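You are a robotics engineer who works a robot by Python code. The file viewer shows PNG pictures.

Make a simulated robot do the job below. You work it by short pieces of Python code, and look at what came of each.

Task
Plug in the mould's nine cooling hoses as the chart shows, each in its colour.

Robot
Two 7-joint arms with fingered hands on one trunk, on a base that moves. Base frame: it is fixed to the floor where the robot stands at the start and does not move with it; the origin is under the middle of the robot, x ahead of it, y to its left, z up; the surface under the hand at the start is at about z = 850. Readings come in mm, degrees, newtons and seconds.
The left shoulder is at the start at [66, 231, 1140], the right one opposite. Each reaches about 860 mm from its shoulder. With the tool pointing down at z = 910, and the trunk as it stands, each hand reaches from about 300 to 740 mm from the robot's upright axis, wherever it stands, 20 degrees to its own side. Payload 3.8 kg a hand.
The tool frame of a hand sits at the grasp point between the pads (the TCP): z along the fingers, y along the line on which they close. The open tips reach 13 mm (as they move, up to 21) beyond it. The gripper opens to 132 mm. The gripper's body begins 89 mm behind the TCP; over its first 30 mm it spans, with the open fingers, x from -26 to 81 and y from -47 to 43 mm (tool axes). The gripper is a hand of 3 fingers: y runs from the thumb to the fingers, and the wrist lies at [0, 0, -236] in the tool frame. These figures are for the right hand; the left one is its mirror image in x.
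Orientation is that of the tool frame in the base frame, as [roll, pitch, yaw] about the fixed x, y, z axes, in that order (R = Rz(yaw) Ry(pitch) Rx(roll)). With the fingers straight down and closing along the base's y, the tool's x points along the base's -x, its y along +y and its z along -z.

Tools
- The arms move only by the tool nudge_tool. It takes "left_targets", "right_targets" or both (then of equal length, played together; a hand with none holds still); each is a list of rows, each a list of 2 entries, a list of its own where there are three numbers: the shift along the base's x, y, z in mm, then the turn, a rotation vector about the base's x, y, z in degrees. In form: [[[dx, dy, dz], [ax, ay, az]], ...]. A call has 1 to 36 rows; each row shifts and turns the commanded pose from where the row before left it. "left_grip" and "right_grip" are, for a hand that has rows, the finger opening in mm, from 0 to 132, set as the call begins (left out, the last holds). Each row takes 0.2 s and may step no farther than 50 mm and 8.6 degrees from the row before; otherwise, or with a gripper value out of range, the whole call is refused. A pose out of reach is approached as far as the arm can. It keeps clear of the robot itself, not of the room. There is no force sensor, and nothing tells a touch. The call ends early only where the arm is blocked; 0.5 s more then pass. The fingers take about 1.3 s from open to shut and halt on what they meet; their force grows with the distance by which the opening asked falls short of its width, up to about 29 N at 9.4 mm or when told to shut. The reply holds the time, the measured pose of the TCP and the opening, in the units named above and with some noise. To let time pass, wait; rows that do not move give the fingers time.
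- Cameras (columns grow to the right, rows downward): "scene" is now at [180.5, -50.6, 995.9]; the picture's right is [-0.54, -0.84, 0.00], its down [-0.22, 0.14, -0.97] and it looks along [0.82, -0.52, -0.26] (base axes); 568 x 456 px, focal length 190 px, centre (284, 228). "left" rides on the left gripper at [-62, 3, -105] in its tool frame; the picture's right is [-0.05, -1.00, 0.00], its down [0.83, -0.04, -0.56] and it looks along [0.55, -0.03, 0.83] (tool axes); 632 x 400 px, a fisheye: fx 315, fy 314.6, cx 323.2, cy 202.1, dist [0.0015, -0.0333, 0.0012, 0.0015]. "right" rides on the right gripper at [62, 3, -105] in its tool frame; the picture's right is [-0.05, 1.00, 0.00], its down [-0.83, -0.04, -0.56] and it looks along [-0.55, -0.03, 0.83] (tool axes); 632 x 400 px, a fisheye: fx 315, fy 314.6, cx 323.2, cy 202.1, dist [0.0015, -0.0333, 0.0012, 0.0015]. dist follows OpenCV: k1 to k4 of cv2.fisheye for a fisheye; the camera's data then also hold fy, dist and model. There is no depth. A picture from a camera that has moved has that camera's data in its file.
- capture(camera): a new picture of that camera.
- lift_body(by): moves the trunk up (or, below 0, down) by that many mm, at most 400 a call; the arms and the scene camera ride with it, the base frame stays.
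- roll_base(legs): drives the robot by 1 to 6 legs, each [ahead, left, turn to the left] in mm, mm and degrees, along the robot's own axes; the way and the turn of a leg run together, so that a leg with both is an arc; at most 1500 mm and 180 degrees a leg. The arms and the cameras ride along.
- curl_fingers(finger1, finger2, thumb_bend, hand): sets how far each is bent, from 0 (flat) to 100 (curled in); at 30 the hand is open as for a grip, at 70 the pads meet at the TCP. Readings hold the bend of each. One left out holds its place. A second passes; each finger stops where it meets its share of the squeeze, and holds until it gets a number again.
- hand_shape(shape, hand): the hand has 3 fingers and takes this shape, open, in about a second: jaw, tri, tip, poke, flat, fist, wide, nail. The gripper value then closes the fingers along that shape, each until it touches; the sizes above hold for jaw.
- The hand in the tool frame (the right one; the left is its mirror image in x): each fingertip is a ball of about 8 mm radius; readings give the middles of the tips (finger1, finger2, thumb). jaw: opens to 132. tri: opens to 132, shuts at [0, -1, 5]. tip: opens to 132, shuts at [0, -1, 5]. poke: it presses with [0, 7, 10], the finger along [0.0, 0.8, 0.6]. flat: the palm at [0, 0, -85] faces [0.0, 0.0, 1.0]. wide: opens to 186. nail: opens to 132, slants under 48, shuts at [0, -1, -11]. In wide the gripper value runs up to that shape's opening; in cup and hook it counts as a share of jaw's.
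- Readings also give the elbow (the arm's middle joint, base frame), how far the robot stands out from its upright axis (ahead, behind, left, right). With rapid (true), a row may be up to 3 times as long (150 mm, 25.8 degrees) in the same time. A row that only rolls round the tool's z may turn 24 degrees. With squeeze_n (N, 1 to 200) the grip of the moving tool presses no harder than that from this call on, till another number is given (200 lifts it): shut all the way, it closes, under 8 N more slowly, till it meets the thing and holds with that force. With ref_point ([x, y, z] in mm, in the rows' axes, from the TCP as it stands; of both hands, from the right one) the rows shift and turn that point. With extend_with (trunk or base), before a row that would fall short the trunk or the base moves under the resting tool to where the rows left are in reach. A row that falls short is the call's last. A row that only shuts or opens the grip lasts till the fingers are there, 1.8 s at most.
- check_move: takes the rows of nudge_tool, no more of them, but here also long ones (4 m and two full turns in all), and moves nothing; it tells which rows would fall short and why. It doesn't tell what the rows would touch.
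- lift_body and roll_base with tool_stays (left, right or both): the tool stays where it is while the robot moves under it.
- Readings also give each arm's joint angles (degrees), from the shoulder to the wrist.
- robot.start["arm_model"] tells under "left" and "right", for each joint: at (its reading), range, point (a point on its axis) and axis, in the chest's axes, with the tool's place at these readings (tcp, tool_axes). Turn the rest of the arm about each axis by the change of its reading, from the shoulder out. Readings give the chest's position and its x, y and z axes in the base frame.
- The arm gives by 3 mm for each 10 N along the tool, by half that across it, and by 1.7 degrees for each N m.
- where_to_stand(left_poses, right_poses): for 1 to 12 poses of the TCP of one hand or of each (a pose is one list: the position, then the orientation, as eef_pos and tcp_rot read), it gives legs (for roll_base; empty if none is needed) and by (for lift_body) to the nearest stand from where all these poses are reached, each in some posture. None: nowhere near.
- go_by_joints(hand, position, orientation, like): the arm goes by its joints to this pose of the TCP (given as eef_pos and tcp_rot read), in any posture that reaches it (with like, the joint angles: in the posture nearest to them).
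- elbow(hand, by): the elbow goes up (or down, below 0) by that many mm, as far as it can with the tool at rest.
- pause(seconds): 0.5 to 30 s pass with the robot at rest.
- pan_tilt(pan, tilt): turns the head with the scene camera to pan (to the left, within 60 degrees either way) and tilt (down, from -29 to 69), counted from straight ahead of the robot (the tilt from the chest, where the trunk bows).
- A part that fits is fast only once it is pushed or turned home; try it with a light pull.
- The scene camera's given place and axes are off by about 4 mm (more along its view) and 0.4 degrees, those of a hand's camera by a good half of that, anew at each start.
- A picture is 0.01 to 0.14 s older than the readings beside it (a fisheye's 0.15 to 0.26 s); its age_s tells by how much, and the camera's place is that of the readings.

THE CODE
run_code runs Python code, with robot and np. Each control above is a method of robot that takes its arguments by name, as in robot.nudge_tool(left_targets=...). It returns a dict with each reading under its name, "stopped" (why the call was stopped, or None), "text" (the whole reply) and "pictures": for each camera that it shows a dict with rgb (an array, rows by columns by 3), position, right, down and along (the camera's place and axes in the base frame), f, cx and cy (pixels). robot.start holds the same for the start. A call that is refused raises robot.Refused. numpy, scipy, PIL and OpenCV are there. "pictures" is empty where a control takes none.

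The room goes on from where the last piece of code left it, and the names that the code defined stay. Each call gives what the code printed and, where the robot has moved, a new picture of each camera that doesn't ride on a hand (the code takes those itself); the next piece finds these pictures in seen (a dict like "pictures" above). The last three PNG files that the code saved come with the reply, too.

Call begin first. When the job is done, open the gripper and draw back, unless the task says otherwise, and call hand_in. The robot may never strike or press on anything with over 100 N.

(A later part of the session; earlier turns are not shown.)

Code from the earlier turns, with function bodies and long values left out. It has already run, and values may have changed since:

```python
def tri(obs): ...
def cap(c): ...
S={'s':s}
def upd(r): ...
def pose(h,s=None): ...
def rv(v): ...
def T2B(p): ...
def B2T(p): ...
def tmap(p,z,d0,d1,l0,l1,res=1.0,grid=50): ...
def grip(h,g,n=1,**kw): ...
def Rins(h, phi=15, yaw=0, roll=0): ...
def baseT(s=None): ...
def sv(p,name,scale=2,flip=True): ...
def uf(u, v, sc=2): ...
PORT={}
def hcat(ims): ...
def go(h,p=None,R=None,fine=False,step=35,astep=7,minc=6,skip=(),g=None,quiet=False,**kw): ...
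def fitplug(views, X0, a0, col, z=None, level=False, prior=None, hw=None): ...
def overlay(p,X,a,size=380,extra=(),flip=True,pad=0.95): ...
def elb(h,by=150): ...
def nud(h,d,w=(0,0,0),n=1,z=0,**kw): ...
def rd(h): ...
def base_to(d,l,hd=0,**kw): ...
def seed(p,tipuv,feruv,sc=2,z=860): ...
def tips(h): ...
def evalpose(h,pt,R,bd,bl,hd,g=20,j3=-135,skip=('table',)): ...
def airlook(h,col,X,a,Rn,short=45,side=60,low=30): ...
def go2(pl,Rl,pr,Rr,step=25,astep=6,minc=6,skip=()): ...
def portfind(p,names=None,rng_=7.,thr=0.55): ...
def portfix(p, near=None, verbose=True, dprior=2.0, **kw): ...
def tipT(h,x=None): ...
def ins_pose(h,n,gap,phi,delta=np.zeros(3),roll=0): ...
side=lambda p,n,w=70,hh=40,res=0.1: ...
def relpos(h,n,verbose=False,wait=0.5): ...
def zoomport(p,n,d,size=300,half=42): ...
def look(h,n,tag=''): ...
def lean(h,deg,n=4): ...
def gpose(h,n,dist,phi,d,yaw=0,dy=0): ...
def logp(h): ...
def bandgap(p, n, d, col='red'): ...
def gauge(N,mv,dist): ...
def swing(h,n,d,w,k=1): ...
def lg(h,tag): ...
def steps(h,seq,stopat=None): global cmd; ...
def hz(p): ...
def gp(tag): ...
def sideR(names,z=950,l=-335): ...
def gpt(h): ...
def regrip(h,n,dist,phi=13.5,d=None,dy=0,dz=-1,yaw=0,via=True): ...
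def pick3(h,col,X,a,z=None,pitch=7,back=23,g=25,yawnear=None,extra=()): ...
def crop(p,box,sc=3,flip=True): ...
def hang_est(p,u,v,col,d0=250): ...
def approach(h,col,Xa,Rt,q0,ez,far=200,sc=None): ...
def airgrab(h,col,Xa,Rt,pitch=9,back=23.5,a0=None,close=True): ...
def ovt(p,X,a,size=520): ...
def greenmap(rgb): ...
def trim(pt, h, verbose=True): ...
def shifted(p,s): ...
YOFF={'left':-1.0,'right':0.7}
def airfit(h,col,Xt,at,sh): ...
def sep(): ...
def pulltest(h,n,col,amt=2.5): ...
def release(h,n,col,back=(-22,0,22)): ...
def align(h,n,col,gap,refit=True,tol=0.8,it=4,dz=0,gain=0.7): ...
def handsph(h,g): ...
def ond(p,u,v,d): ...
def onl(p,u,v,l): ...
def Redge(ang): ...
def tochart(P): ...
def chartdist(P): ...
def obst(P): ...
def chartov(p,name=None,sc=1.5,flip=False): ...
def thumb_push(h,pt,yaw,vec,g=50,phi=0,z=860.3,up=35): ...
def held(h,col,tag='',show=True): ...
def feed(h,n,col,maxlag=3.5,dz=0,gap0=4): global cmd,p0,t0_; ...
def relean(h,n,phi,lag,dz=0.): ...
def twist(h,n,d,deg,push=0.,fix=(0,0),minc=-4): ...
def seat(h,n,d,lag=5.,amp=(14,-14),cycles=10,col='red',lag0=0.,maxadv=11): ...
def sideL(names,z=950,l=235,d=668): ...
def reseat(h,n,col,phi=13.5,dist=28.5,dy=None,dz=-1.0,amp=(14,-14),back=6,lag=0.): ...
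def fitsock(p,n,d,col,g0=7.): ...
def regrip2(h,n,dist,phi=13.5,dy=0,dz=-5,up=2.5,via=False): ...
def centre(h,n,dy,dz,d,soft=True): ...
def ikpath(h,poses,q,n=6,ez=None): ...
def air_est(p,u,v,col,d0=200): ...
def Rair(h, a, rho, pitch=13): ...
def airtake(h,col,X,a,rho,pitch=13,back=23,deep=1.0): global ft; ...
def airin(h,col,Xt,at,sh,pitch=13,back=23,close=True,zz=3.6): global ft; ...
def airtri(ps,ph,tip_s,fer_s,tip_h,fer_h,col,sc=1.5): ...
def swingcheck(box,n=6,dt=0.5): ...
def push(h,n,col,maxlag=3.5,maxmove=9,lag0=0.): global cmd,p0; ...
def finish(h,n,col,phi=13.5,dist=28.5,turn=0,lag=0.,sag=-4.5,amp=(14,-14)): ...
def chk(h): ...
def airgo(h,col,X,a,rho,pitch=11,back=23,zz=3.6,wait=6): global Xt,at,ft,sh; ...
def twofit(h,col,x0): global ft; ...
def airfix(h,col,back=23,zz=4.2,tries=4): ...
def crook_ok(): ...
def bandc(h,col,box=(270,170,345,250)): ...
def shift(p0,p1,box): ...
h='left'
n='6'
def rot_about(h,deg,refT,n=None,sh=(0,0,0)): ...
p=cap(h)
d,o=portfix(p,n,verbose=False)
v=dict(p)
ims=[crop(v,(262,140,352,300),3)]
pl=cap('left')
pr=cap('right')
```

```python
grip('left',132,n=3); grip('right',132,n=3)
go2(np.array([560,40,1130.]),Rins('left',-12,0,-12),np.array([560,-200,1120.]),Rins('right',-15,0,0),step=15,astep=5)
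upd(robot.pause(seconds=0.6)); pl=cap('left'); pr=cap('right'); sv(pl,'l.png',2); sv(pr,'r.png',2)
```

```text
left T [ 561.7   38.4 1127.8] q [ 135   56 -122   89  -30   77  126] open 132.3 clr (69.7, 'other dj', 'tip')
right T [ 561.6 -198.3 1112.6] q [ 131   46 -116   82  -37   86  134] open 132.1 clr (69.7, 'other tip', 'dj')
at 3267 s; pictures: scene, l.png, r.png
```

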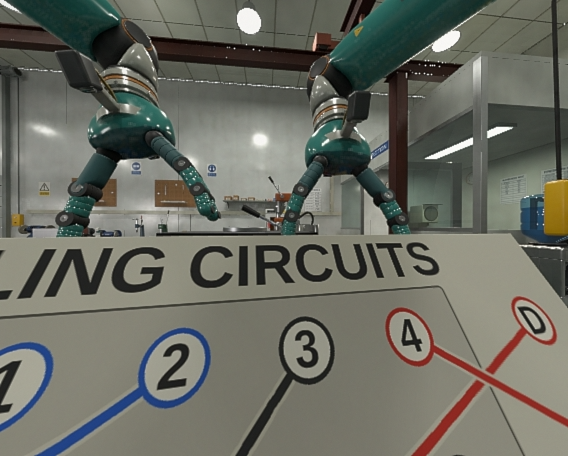

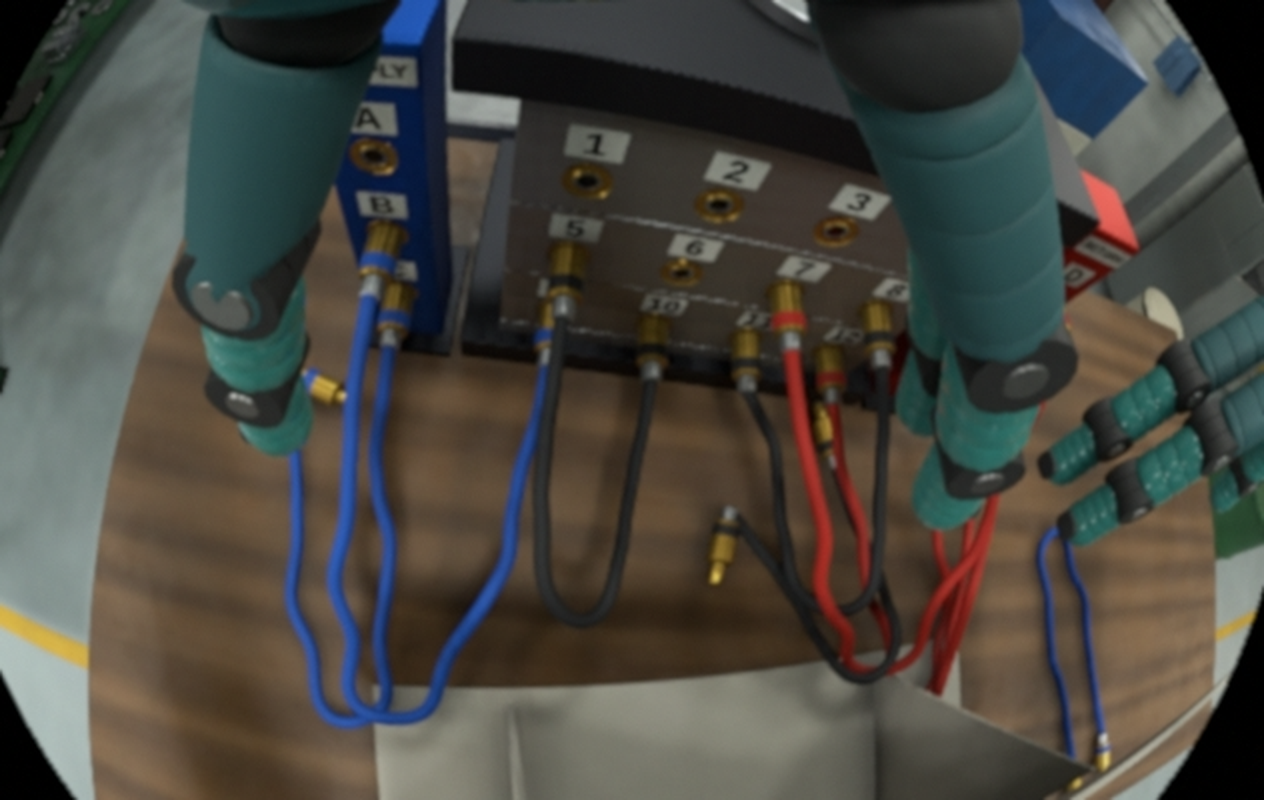

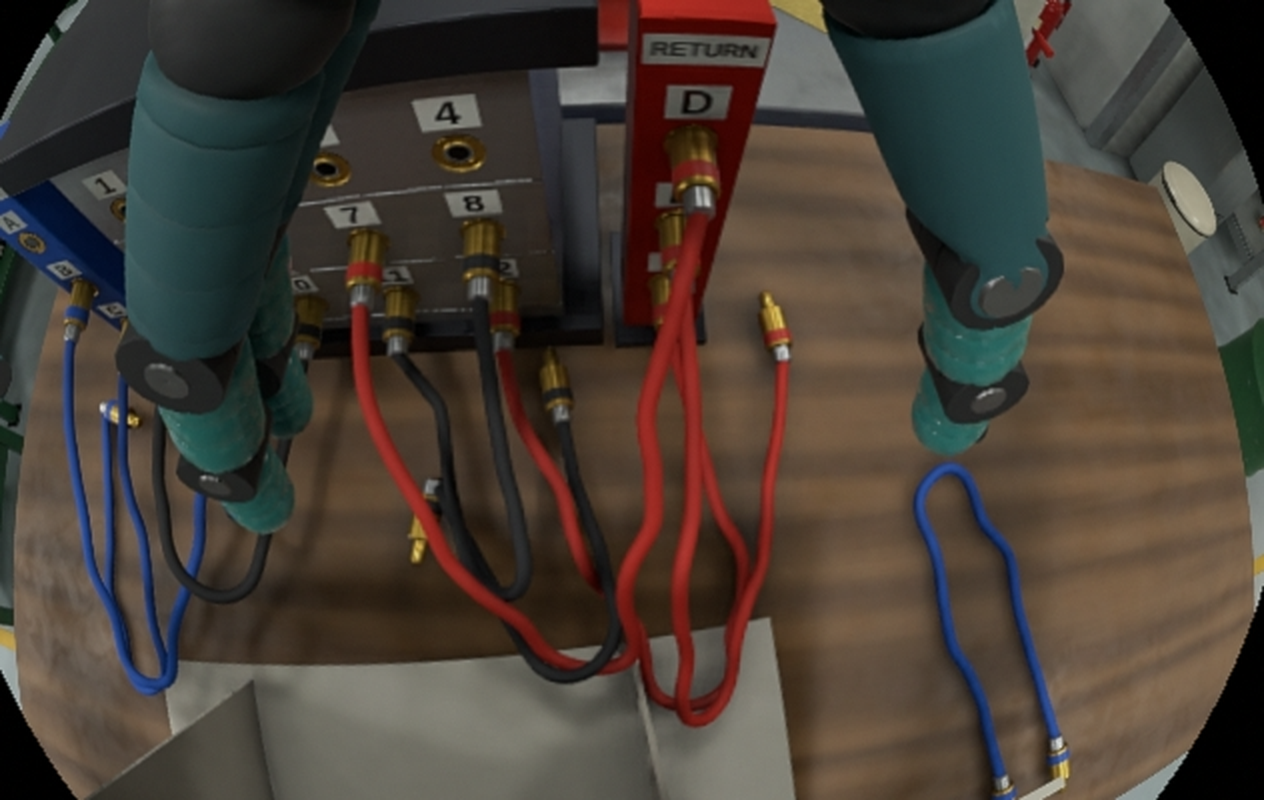

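```python
X,a,f=fitplug([pl,pr],*seed(pl,(715,582),(730,510),2),'black'); print(B2T(X),B2T(a)*100,f)
def tri2(ul,ur): 
    P_,e=tri([(pl,*uf(*ul,2)),(pr,*uf(*ur,2))]); return B2T(P_),e
print('black apex',tri2((865,680),(570,678))); print('11-8 apex',tri2((845,610),(512,595))); print('10-5 apex',tri2((582,622),(225,598)))
print('red apex',tri2((880,672),(595,668)))
go('right',np.array([560,-260,1180.]),Rins('right',-5,0),g=60)
go('left',np.array([575,-50,1070.]),Rins('left',-10,0),g=100); upd(robot.pause(seconds=0.6)); pl2=cap('left'); sv(pl2,'l.png',2)
tmap(pl2,860,480,700,-200,60,res=0.35).save('m.png')
```

```text
[568.5 -82.  858. ] [-98.1  19.6  -0.1] -3.130327446130433
black apex (array([ 489.9, -173.1,  891.1]), [0.3, 0.4])
11-8 apex (array([ 535.7, -146.5,  907.8]), [0.5, 0.6])
10-5 apex (array([526.5,  13.9, 926. ]), [0.2, 0.2])
red apex (array([ 494.4, -186.4,  888.8]), [0.1, 0.2])
right T [ 557.8 -258.7 1184.5] err [-2.2  1.3  4.5] ang 0.3 q [ 140   58 -116   90  -43   87  133] open 85.3 clr (91.0, 'chart', 'tip') path 76.7
left T [ 577.6  -49.2 1071.8] err [2.6 0.8 1.8] ang 0.3 q [ 133   34 -122   80  -33   74  136] open 96.4 clr (79.6, 'top', 'box') path 80.1
at 3270 s; pictures: scene, l.png, m.png
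```

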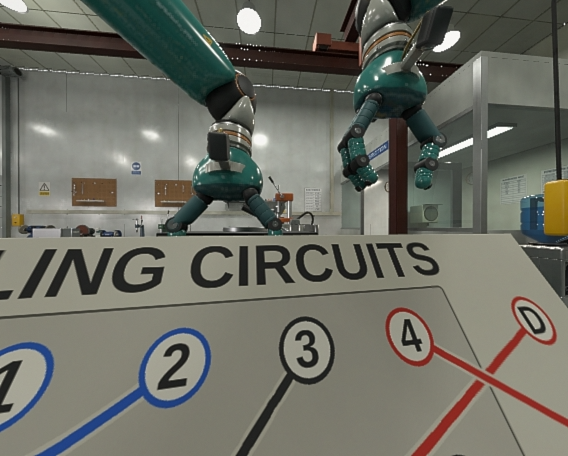

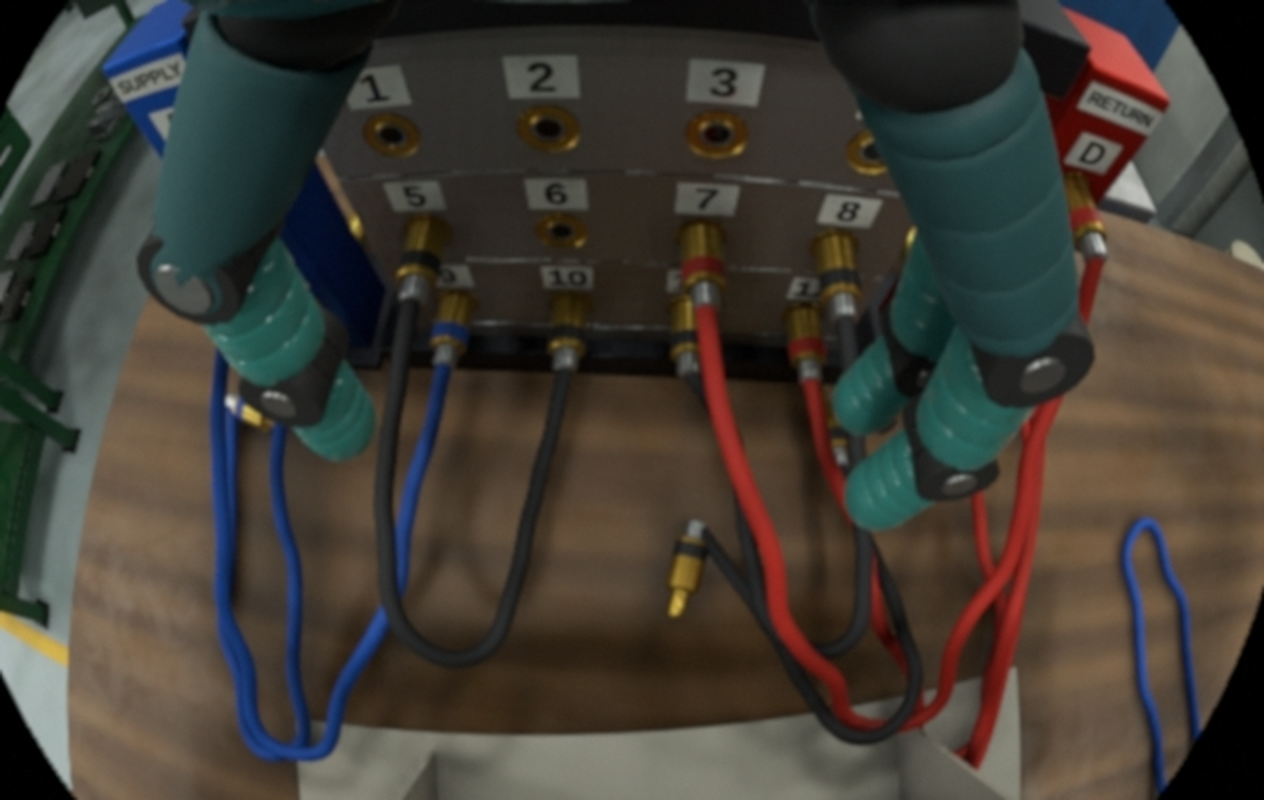

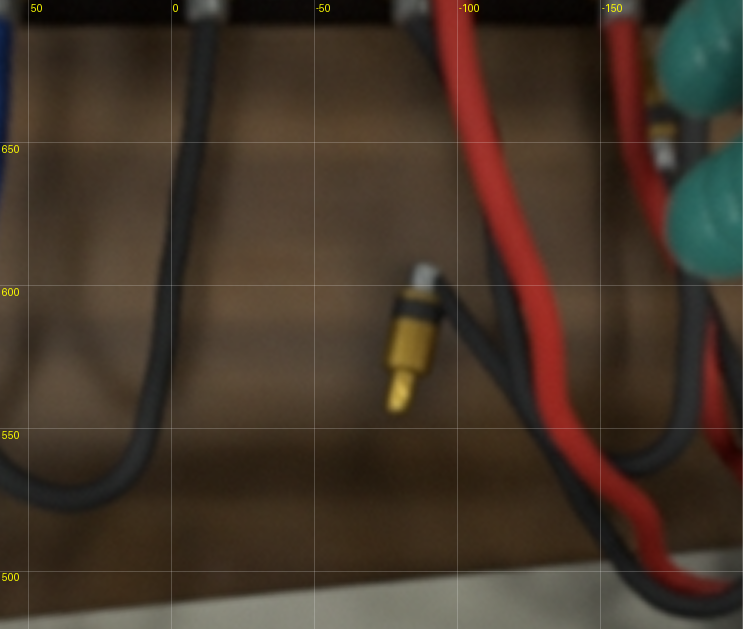

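```python
go('left',np.array([590,150,1230.]),Rins('left',5,0),g=32)
go('right',np.array([560,-110,1130.]),Rins('right',0,88),g=30); elb('right',100)
go('right',np.array([545,-97,1000.]),Rins('right',0,88),step=20); elb('right',100)
upd(robot.pause(seconds=0.6)); pr=cap('right'); sv(pr,'r.png',1.5); tmap(pr,860,480,700,-200,60,res=0.4).save('m.png')
```

```text
left T [ 584.7  151.3 1228.3] err [-5.3  1.3 -1.7] ang 0.2 q [ 149   68 -124   90  -48   86  126] open 30.3 clr (142.2, 'top', 'tip') path 86.3
right T [ 563.2 -110.2 1129.8] err [ 3.2 -0.2 -0.2] ang 1.1 q [128  41 -97  88 -54  82  67] open 30.3 clr (60.7, 'chart', 'dj') path 48.2
right elbow [ 325.7 -259.1 1477.8] q [ 156   24 -144   87  -10   62   36] None
right T [ 543.5  -95.4 1000.8] err [-1.5  1.6  0.8] ang 0.2 q [ 140   26 -130   97  -34   47   57] open 30.4 clr (39.8, 'chart', 'palm') path 36.1
right elbow [ 369.6 -235.1 1434.8] q [ 147   18 -141   97  -14   42   42] None
at 3281 s; pictures: scene, r.png, m.png
```

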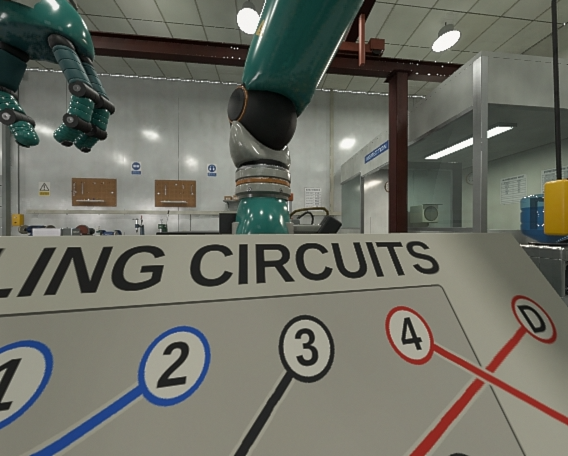

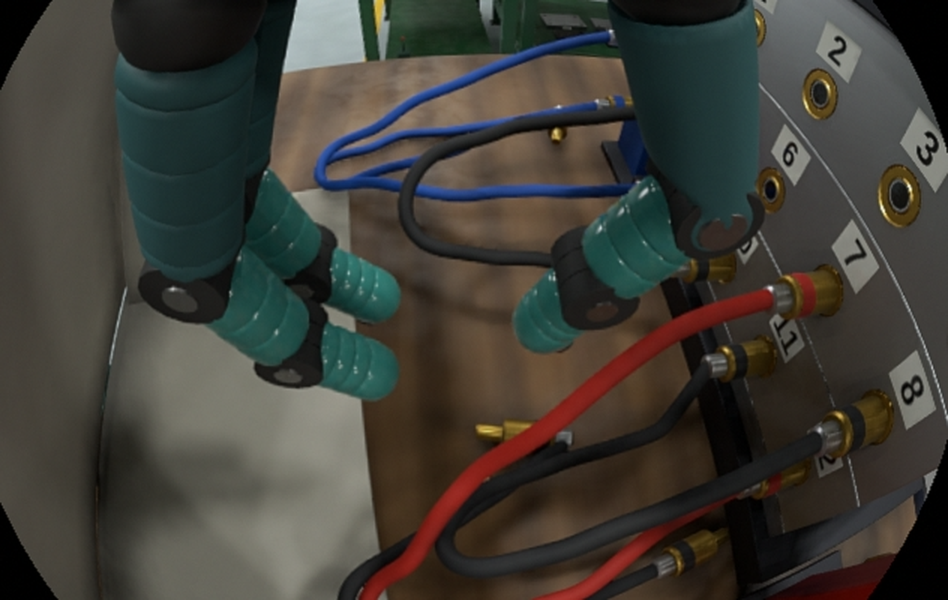

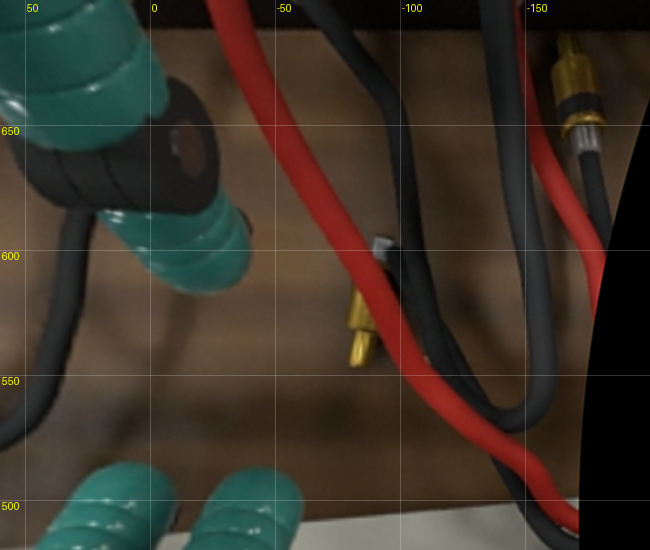

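```python
go('right',np.array([545,-85,930.]),Rins('right',-10,88),step=15,minc=3); elb('right',60)
p=thumb_push('right',(568,-104),88,(19,46),g=30,phi=-10,up=22)
go('right',np.array([575,-55,945.]),Rins('right',0,88),step=15,minc=3); upd(robot.pause(seconds=0.6)); pr=cap('right'); sv(pr,'r.png',2)
```

```text
right T [547.9 -86.4 928.6] err [ 2.9 -1.4 -1.4] ang 0.3 q [ 134   11 -135   88  -33   49   60] open 30.4 clr (55.9, 'chart', 'fore') path 40.9
right elbow [ 397.1 -189.4 1375.7] q [ 137    8 -140   87  -24   46   54] None
right T [ 542.9 -101.1  869. ] err [-1.1  1.1  0.9] ang 0.3 q [ 126   11 -133   88  -45   45   68] open 30.9 clr (14.5, 'foot', 'tip') path 15.2
right T [576.  -53.9 944.7] err [ 1.   1.1 -0.3] ang 0.5 q [ 128   19 -125   83  -41   50   61] open 30.9 clr (37.1, 'plug7', 'mj') path 31.9
at 3301 s; pictures: scene, v0.png, r.png
```

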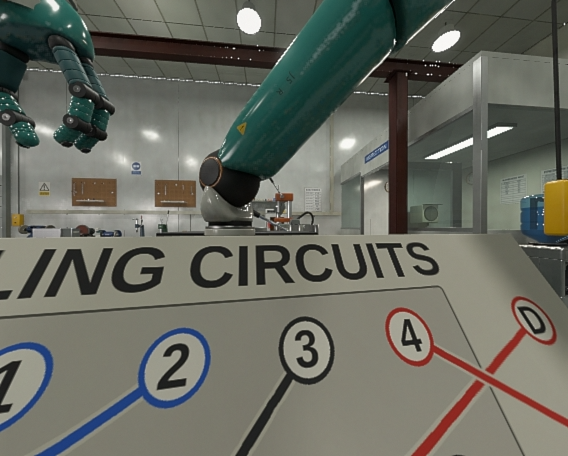

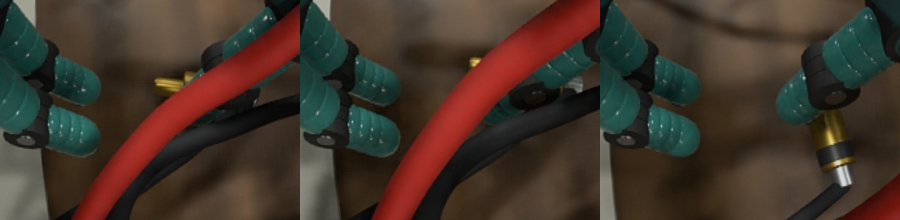

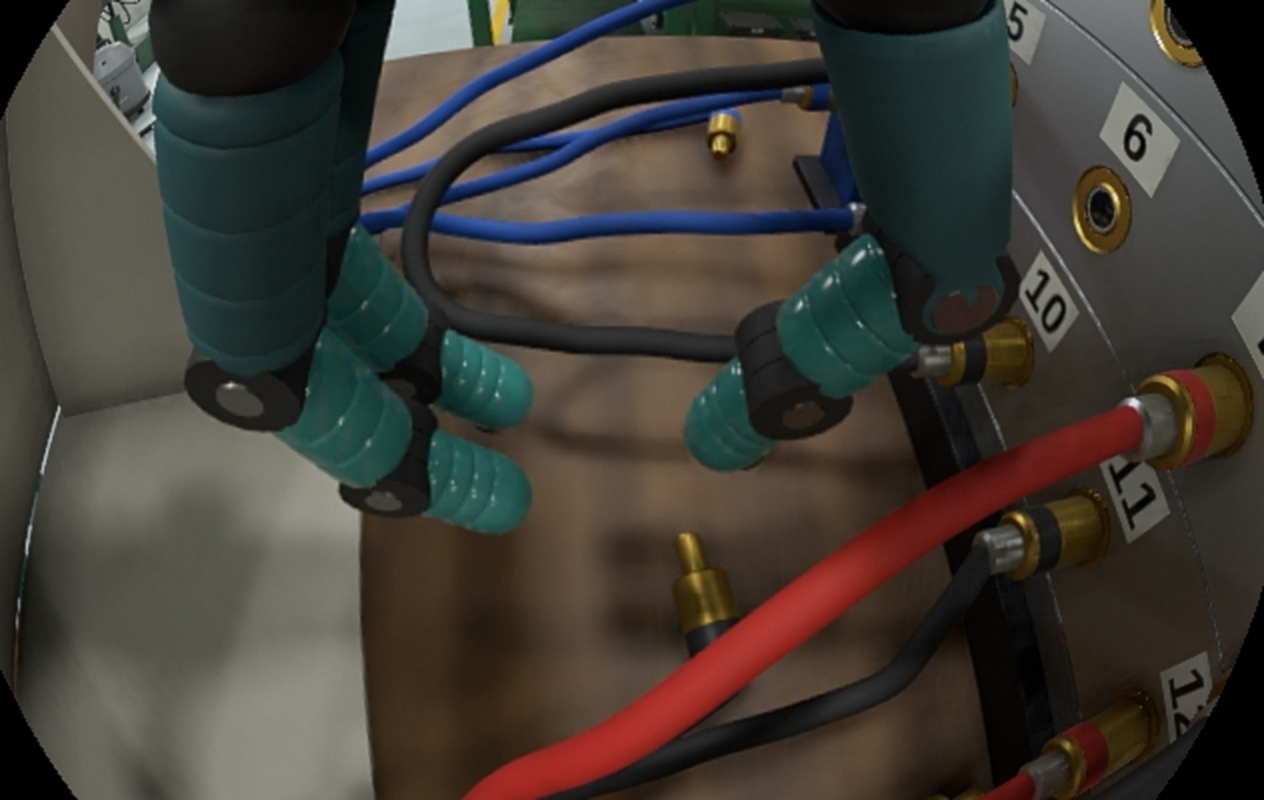

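```python
X0,a0=seed(pr,(686,534),(724,700),2); print(B2T(X0),B2T(a0)*100)
go('right',np.array([598,-45,905.]),Rins('right',0,98),step=12,minc=3); upd(robot.pause(seconds=0.6)); pr2=cap('right'); sv(pr2,'r.png',2)
X,a,f=fitplug([pr2],X0,a0,'black',level=True,z=860); print(B2T(X),B2T(a)*100,f)
hcat([overlay(pr,X,a,300),overlay(pr2,X,a,300)]).save('v0.png')
```

```text
[599.4 -61.7 860. ] [-8.6 99.6  0. ]
right T [599.6 -47.  903.6] err [ 1.6 -2.  -1.4] ang 0.3 q [ 120   15 -124   74  -44   52   50] open 30.9 clr (21.7, 'plug10', 'md') path 22.5
[599.9 -60.8 860. ] [-15.5  98.8   0. ] 10.052947761726895
at 3303 s; pictures: scene, r.png, v0.png
```

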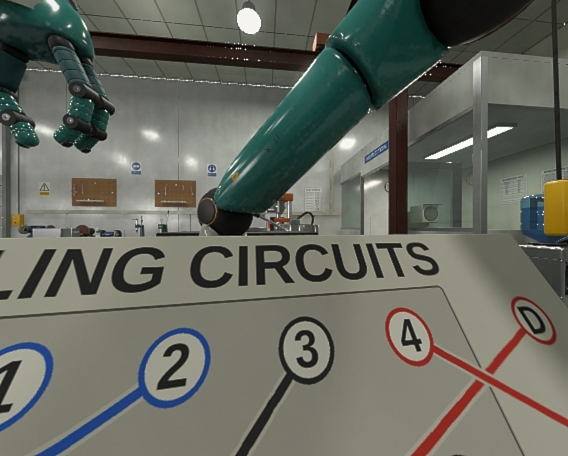

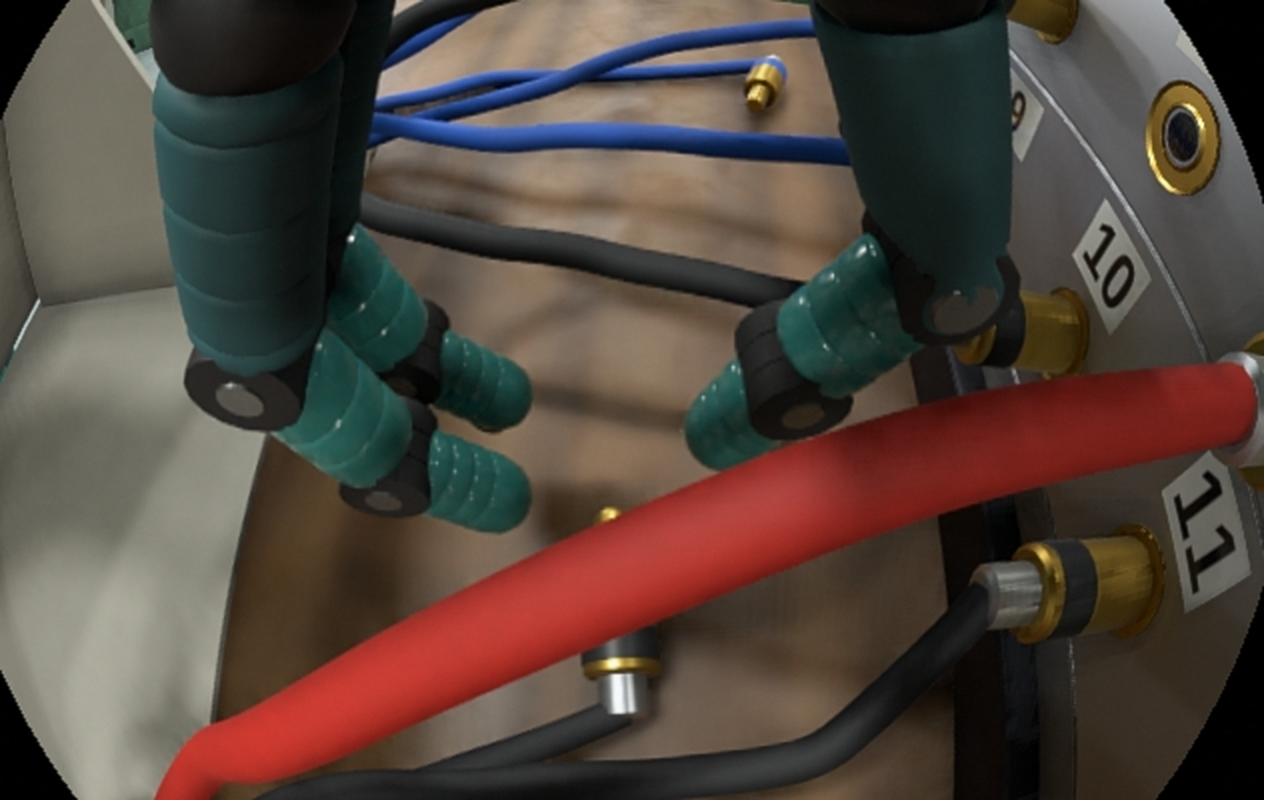

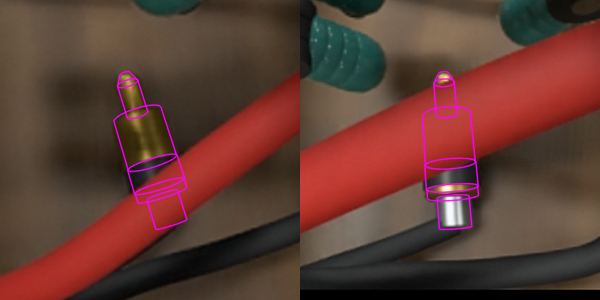

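```python
def rawpick(h,X,a,back=23,phi=2.5,g=24,roll=0,side=0.,lift=24):
    aT=B2T(a); yaw=np.degrees(np.arctan2(aT[1],aT[0])); R=Rins(h,phi,yaw,0)
    if roll: R=rv(T2B(aT/np.linalg.norm(aT))*roll)@R
    G=B2T(X)-back*aT; P=G-B2T(R@np.array([0,YOFF[h]+side,4.6])); P[2]=864.8
    go(h,P+[0,0,22],R,step=12,g=g,fine=True,skip=('table',),minc=2,quiet=True); im=[cap(h)]
    go(h,P+[0,0,3],R,step=6,fine=True,skip=('table',),minc=2); im.append(cap(h))
    tz=lambda:np.round([B2T(pose(h)[0]+pose(h)[1]@np.array(t))[2] for t in S['s'][h+'_fingertips']],1)
    nud(h,[0,0,860.6-min(tz())],n=2,z=1); print('tips z',tz()); grip(h,0,n=7,squeeze_n=6); rd(h)
    nud(h,[0,0,float(np.clip(860.2-min(tz()),-2.5,0))],n=1,z=1); print('tips z',tz()); grip(h,0,n=4,squeeze_n=200); rd(h); im.append(cap(h))
    nud(h,[0,0,lift],n=4,z=2); rd(h); im.append(cap(h)); hcat([crop(q_,(216,130,396,310),2) for q_ in im]).save('v0.png')
rawpick('right',X+T2B([-0.6,0,0]),a,back=17.5,phi=2)
```

```text
right T [604.1 -77.9 866.5] err [ 1.4  0.2 -1.3] ang 0.3 q [ 116   18 -126   78  -48   46   48] open 23.5 clr (4.6, 'plug11', 'mj') path 5.6
tips z [860.9 861.1 862.3]
right [604.  -77.9 866.8] [-179.9, 2.3, -101.8] open 12.1 [[11.9, 15.0, 5.1], [-12.1, 13.8, 5.3], [-0.5, -14.8, 4.1]]
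tips z [861.1 861.9 862.6]
right [604.2 -77.6 866.2] [-179.9, 2.3, -101.8] open 12.6 [[11.4, 14.2, 4.3], [-11.9, 12.7, 4.6], [0.1, -13.5, 2.2]]
right [600.1 -78.4 885.2] [179.9, 2.3, -101.9] open 12.6 [[11.4, 14.2, 4.3], [-11.9, 12.7, 4.6], [0.1, -13.5, 2.2]]
at 3317 s; pictures: scene, v0.png
```

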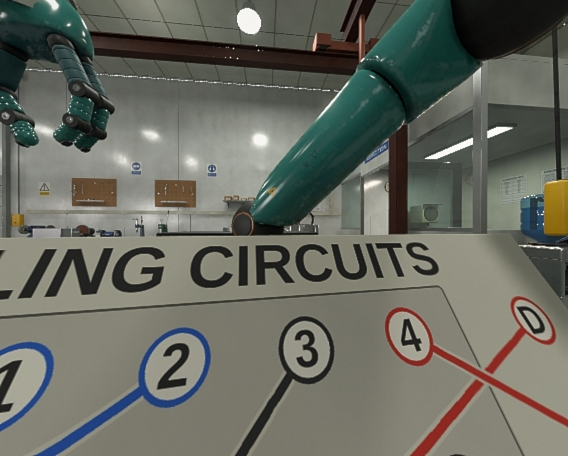

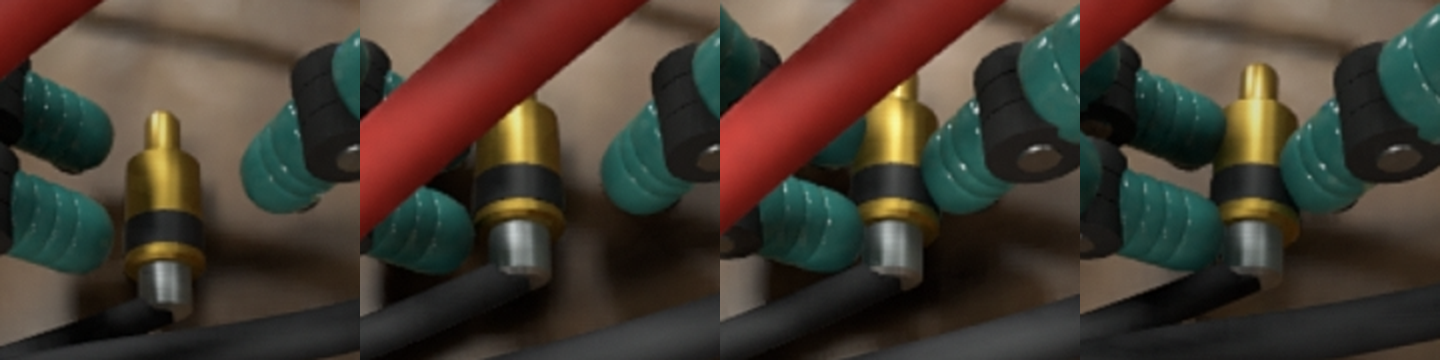

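```python
h='right'; nud(h,[2,0,-17],n=4,z=1); grip(h,22,n=4); rd(h)
zs=[]
for i in range(6):
    nud(h,[0,0,-1.2],n=1,z=1); zs.append(B2T(pose(h)[0])[2])
print(np.round(zs,1)); im=[cap(h)]
hcat([crop(q_,(216,130,396,310),2) for q_ in im]).save('v0.png'); rd(h)
```

```text
right [604.  -77.9 871.9] [-180.0, 2.4, -101.9] open 23.2 [[12.4, 18.3, 5.2], [-12.4, 18.0, 4.6], [0.0, -20.0, 3.5]]
[870.3 869.9 869.7 869.9 868.2 867.9]
right [604.9 -76.3 867.9] [-179.6, 2.3, -101.9] open 23.3 [[12.4, 18.3, 5.2], [-12.4, 18.0, 4.6], [-0.5, -20.9, 4.1]]
at 3325 s; pictures: scene, v0.png
```

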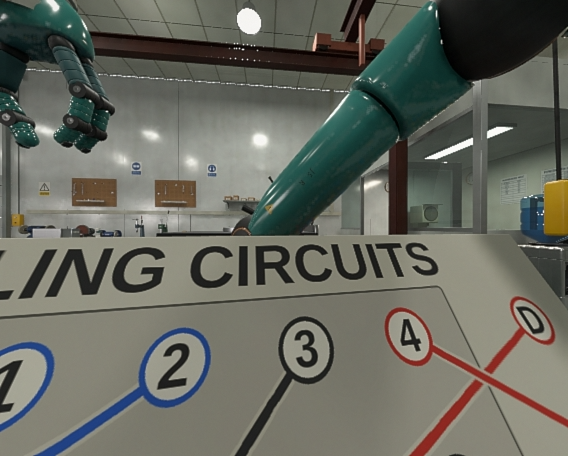

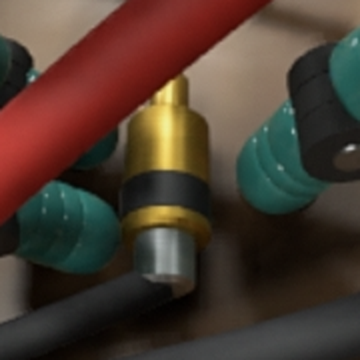

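```python
nud(h,[0,0,1.5],n=1); grip(h,0,n=7,squeeze_n=10); rd(h)
nud(h,[-6,6,3],n=2); nud(h,[-16,12,0],n=5,z=1); z=B2T(pose(h)[0])[2]; nud(h,[0,0,866.5-z],n=2,z=1); grip(h,22,n=4); rd(h)
zs=[]
for i in range(3):
    z=B2T(pose(h)[0])[2]
    if z<865.3: break
    nud(h,[0,0,-1.2],n=1,z=2); zs.append(B2T(pose(h)[0])[2])
print(np.round(zs,1)); im=[cap(h)]; rd(h)
hcat([crop(q_,(216,130,396,310),2) for q_ in im]).save('v0.png')
```

```text
right [603.6 -77.8 869.2] [-179.7, 2.3, -102.0] open 11.8 [[12.1, 14.8, 5.3], [-11.6, 13.6, 5.1], [0.3, -14.3, 3.5]]
right [580.5 -59.9 864.7] [179.7, 2.5, -102.0] open 21.7 [[12.1, 18.8, 4.8], [-12.0, 18.2, 5.0], [0.7, -19.4, 5.2]]
[]
right [580.5 -59.9 864.7] [179.7, 2.5, -102.0] open 21.7 [[12.1, 18.8, 4.8], [-12.0, 18.2, 5.0], [0.7, -19.4, 5.2]]
at 3332 s; pictures: scene, v0.png
```

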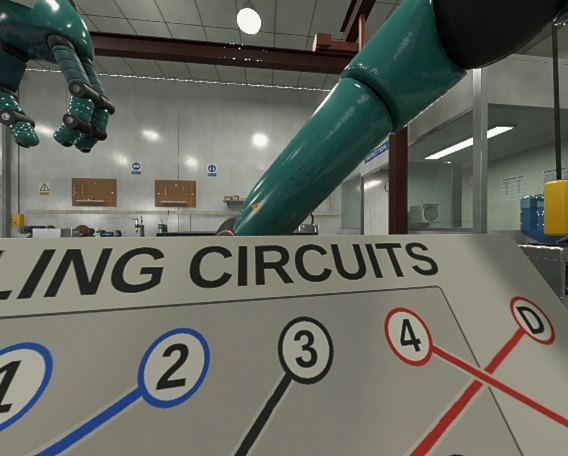

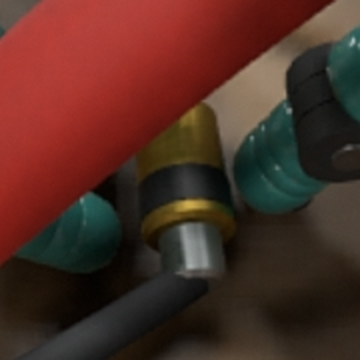

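```python
nud(h,[2.2,-0.6,0.6],n=1,z=1); grip(h,0,n=7,squeeze_n=6); rd(h)
z=B2T(pose(h)[0])[2]; nud(h,[0,0,float(np.clip(863.8-z,-2.2,0))],n=1,z=1); grip(h,0,n=4,squeeze_n=200); rd(h); im=[cap(h)]
nud(h,[0,4,30],n=4,z=2); rd(h); im.append(cap(h)); hcat([crop(q_,(216,130,396,310),2) for q_ in im]).save('v0.png')
```

```text
right [582.5 -59.2 866.2] [179.8, 2.7, -101.9] open 14.4 [[10.9, 14.7, 5.6], [-11.8, 15.0, 5.1], [0.1, -16.1, 3.5]]
right [582.1 -60.  864.5] [179.6, 2.6, -101.9] open 15.0 [[11.7, 14.2, 3.8], [-11.8, 15.0, 5.1], [-0.1, -14.1, 3.4]]
right [583.7 -57.  893.7] [179.7, 2.7, -102.0] open 15.0 [[11.7, 14.2, 3.8], [-11.8, 15.0, 5.1], [-0.1, -14.1, 3.4]]
at 3336 s; pictures: scene, v0.png
```

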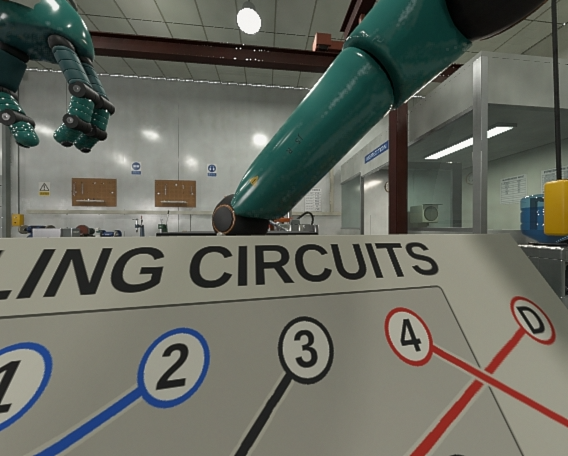

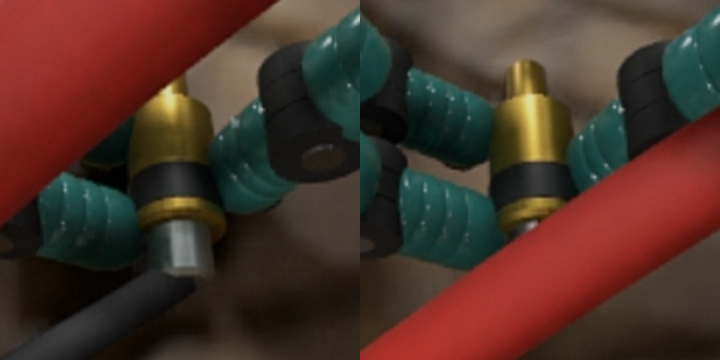

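```python
go('left',np.array([570,150,1180.]),Rins('left',-5,-20,-25),g=110)
nud(h,[-32,4,25],n=6); nud(h,[0,0,80],n=8); nud(h,[5,-40,60],n=8); chk(h); rd(h)
upd(robot.pause(seconds=0.5)); sv(cap('left'),'l.png',1.5); sv(cap('right'),'r.png',1.2)
```

```text
left T [ 571.4  146.2 1182. ] err [ 1.4 -3.8  2. ] ang 0.8 q [ 129   72 -114   80  -32   92   95] open 108.7 clr (118.2, 'other wrist', 'tip') path 119.9
right [ 551.8  -92.5 1057. ] [179.7, 2.8, -101.9] open 15.1 [[11.7, 14.2, 3.8], [-12.1, 13.6, 4.5], [-0.1, -14.1, 3.4]]
at 3344 s; pictures: scene, l.png, r.png
```

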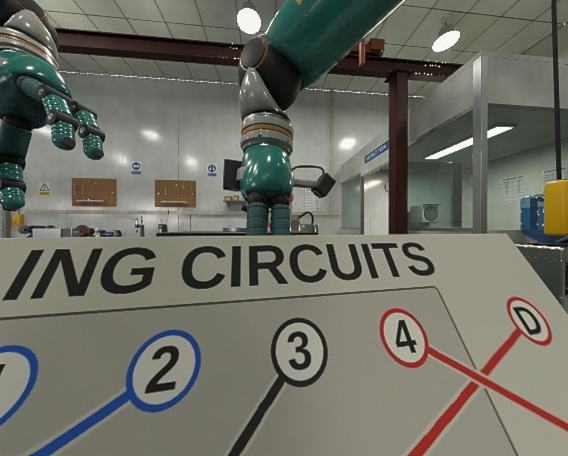

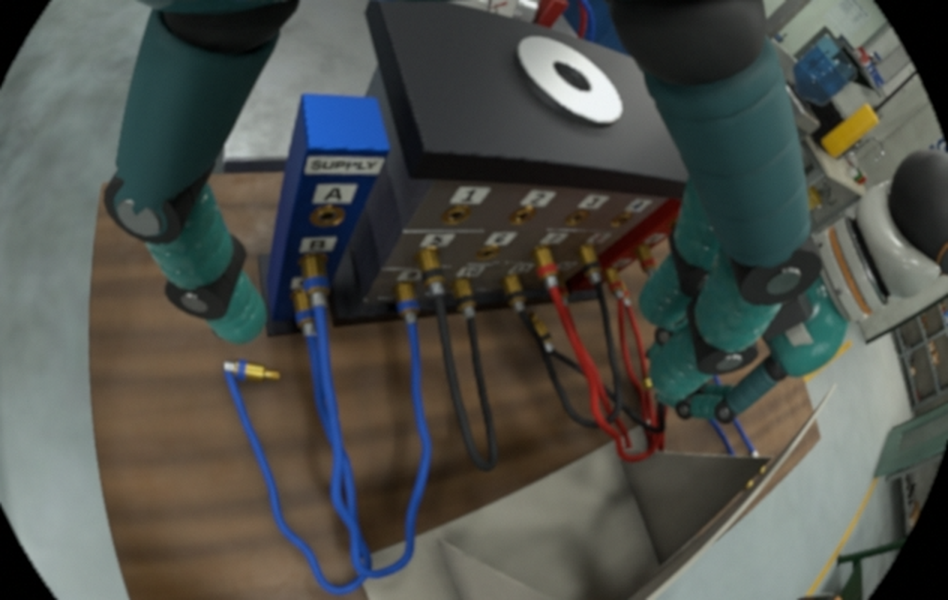

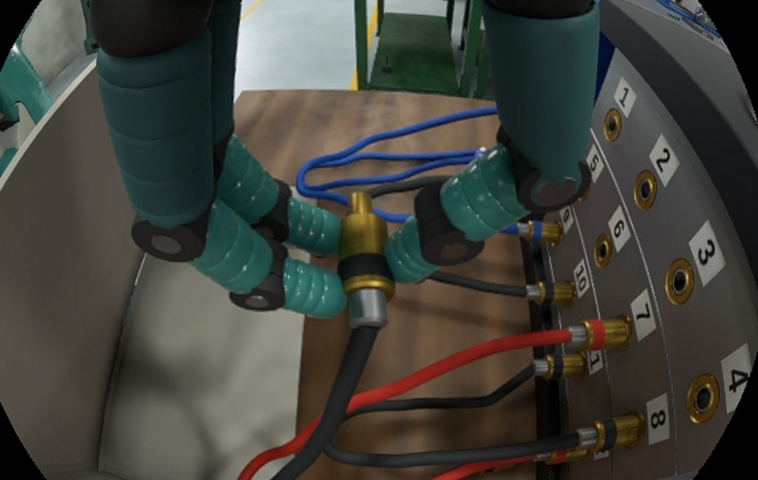

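```python
nud(h,[25,-45,70],n=8); chk(h); upd(robot.pause(seconds=0.5)); a1=crop(cap('left'),(250,110,560,350),2)
nud(h,[8,-20,70],n=8); chk(h); upd(robot.pause(seconds=0.5)); a2=crop(cap('left'),(250,110,560,350),2)
hcat([a1,a2]).save('v0.png'); rd(h)
```

```text
right [ 584.4 -158.5 1199. ] [179.6, 2.6, -101.9] open 15.1 [[11.7, 14.2, 3.8], [-12.1, 13.6, 4.5], [-0.1, -14.1, 3.4]]
at 3349 s; pictures: scene, v0.png
```

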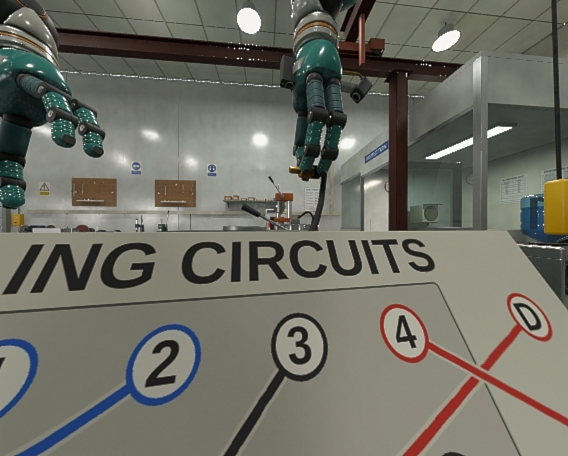

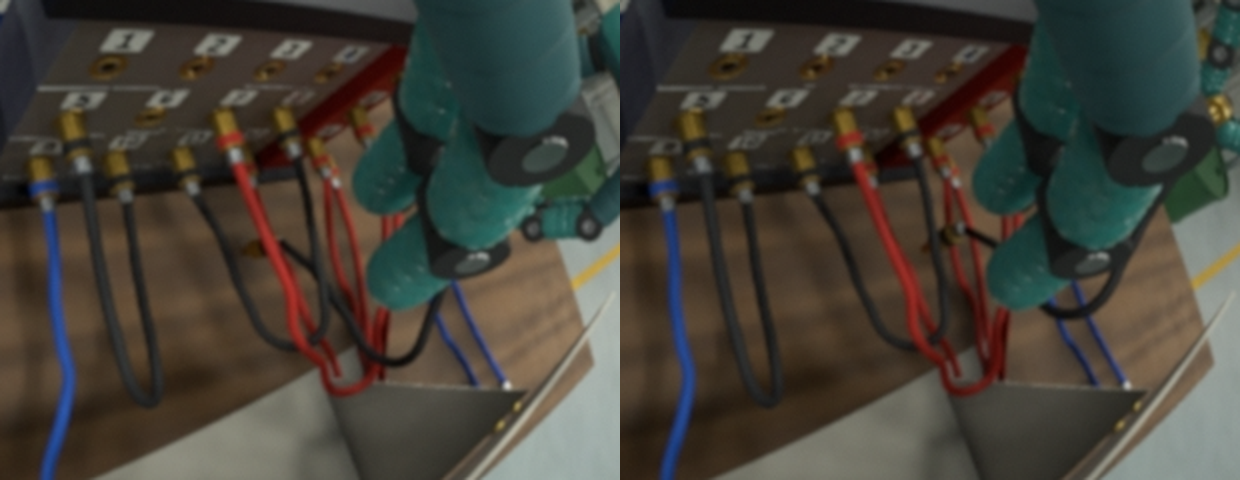

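```python
nud(h,[0,-22,60],n=8); chk(h); upd(robot.pause(seconds=0.5)); a1=crop(cap('left'),(250,110,560,350),2)
nud(h,[0,0,70],n=8); chk(h); upd(robot.pause(seconds=0.5)); a2=crop(cap('left'),(250,110,560,350),2)
hcat([a1,a2]).save('v0.png'); rd(h)
```

```text
right [ 582.8 -180.7 1328. ] [179.6, 2.7, -102.0] open 13.7 [[11.8, 12.4, 4.2], [-11.0, 12.9, 3.8], [0.5, -15.4, 3.8]]
at 3355 s; pictures: scene, v0.png
```

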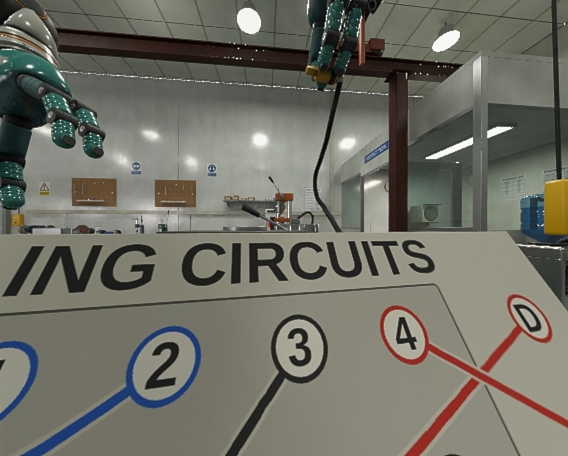

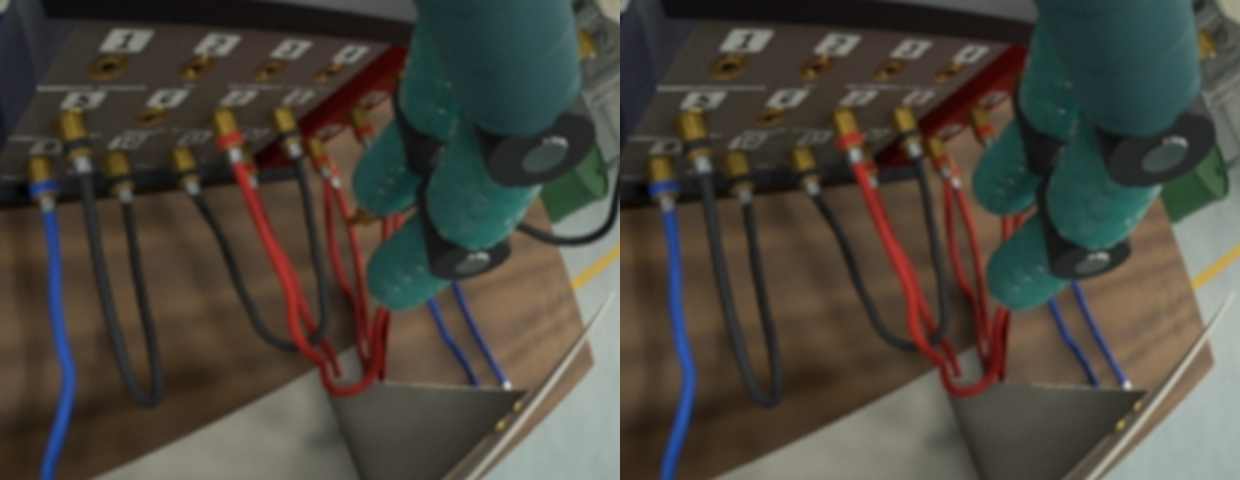

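```python
go(h,np.array([590,-200,1440.]),Rins(h,52,45),step=16,astep=7); chk(h); rd(h)
go('left',np.array([590,120,1260.]),Rins('left',5,0),g=32)
base_to(132,-545,0); chk(h); rd(h)
go(h,np.array([590,-620,1380.]),Rins(h,55,10),step=8,astep=3); rd(h)
upd(robot.pause(seconds=3)); ps=cap('scene'); sv(ps,'s.png',2,flip=False); sv(cap('right'),'r.png',1)
```

```text
right T [ 589.1 -201.1 1440.5] err [-0.9 -1.1  0.5] ang 0.9 q [ 153   75 -103   90  -44   60   92] open 13.8 clr (274.3, 'chart', 'upper') path 230.7
right [ 589.1 -201.1 1440.5] [179.6, 52.7, -155.5] open 13.8 [[11.8, 12.4, 4.2], [-11.0, 12.9, 3.8], [0.5, -15.4, 3.8]]
left T [ 589.   122.1 1260.2] err [-1.   2.1  0.2] ang 0.7 q [ 148   63 -120   84  -46   90  128] open 36.4 clr (162.0, 'top', 'tip') path 126.6
base [ 129.8 -551.3   -1.2] None
right [ 585.  -668.  1439.9] [179.6, 52.7, -156.1] open 14.2 [[11.8, 12.4, 4.2], [-11.0, 12.9, 3.8], [0.5, -15.4, 3.8]]
right T [ 585.7 -619.8 1387.4] err [-4.3  0.2  7.4] ang 0.6 q [154  64 -98 108 -84  68 158] open 14.2 clr (189.4, 'other palm', 'mj') path 185.9
right [ 585.7 -619.8 1387.4] [-179.4, 55.5, 170.0] open 14.2 [[11.8, 12.4, 4.2], [-11.2, 14.2, 3.9], [0.4, -14.5, 4.0]]
at 3372 s; pictures: scene, s.png, r.png
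```

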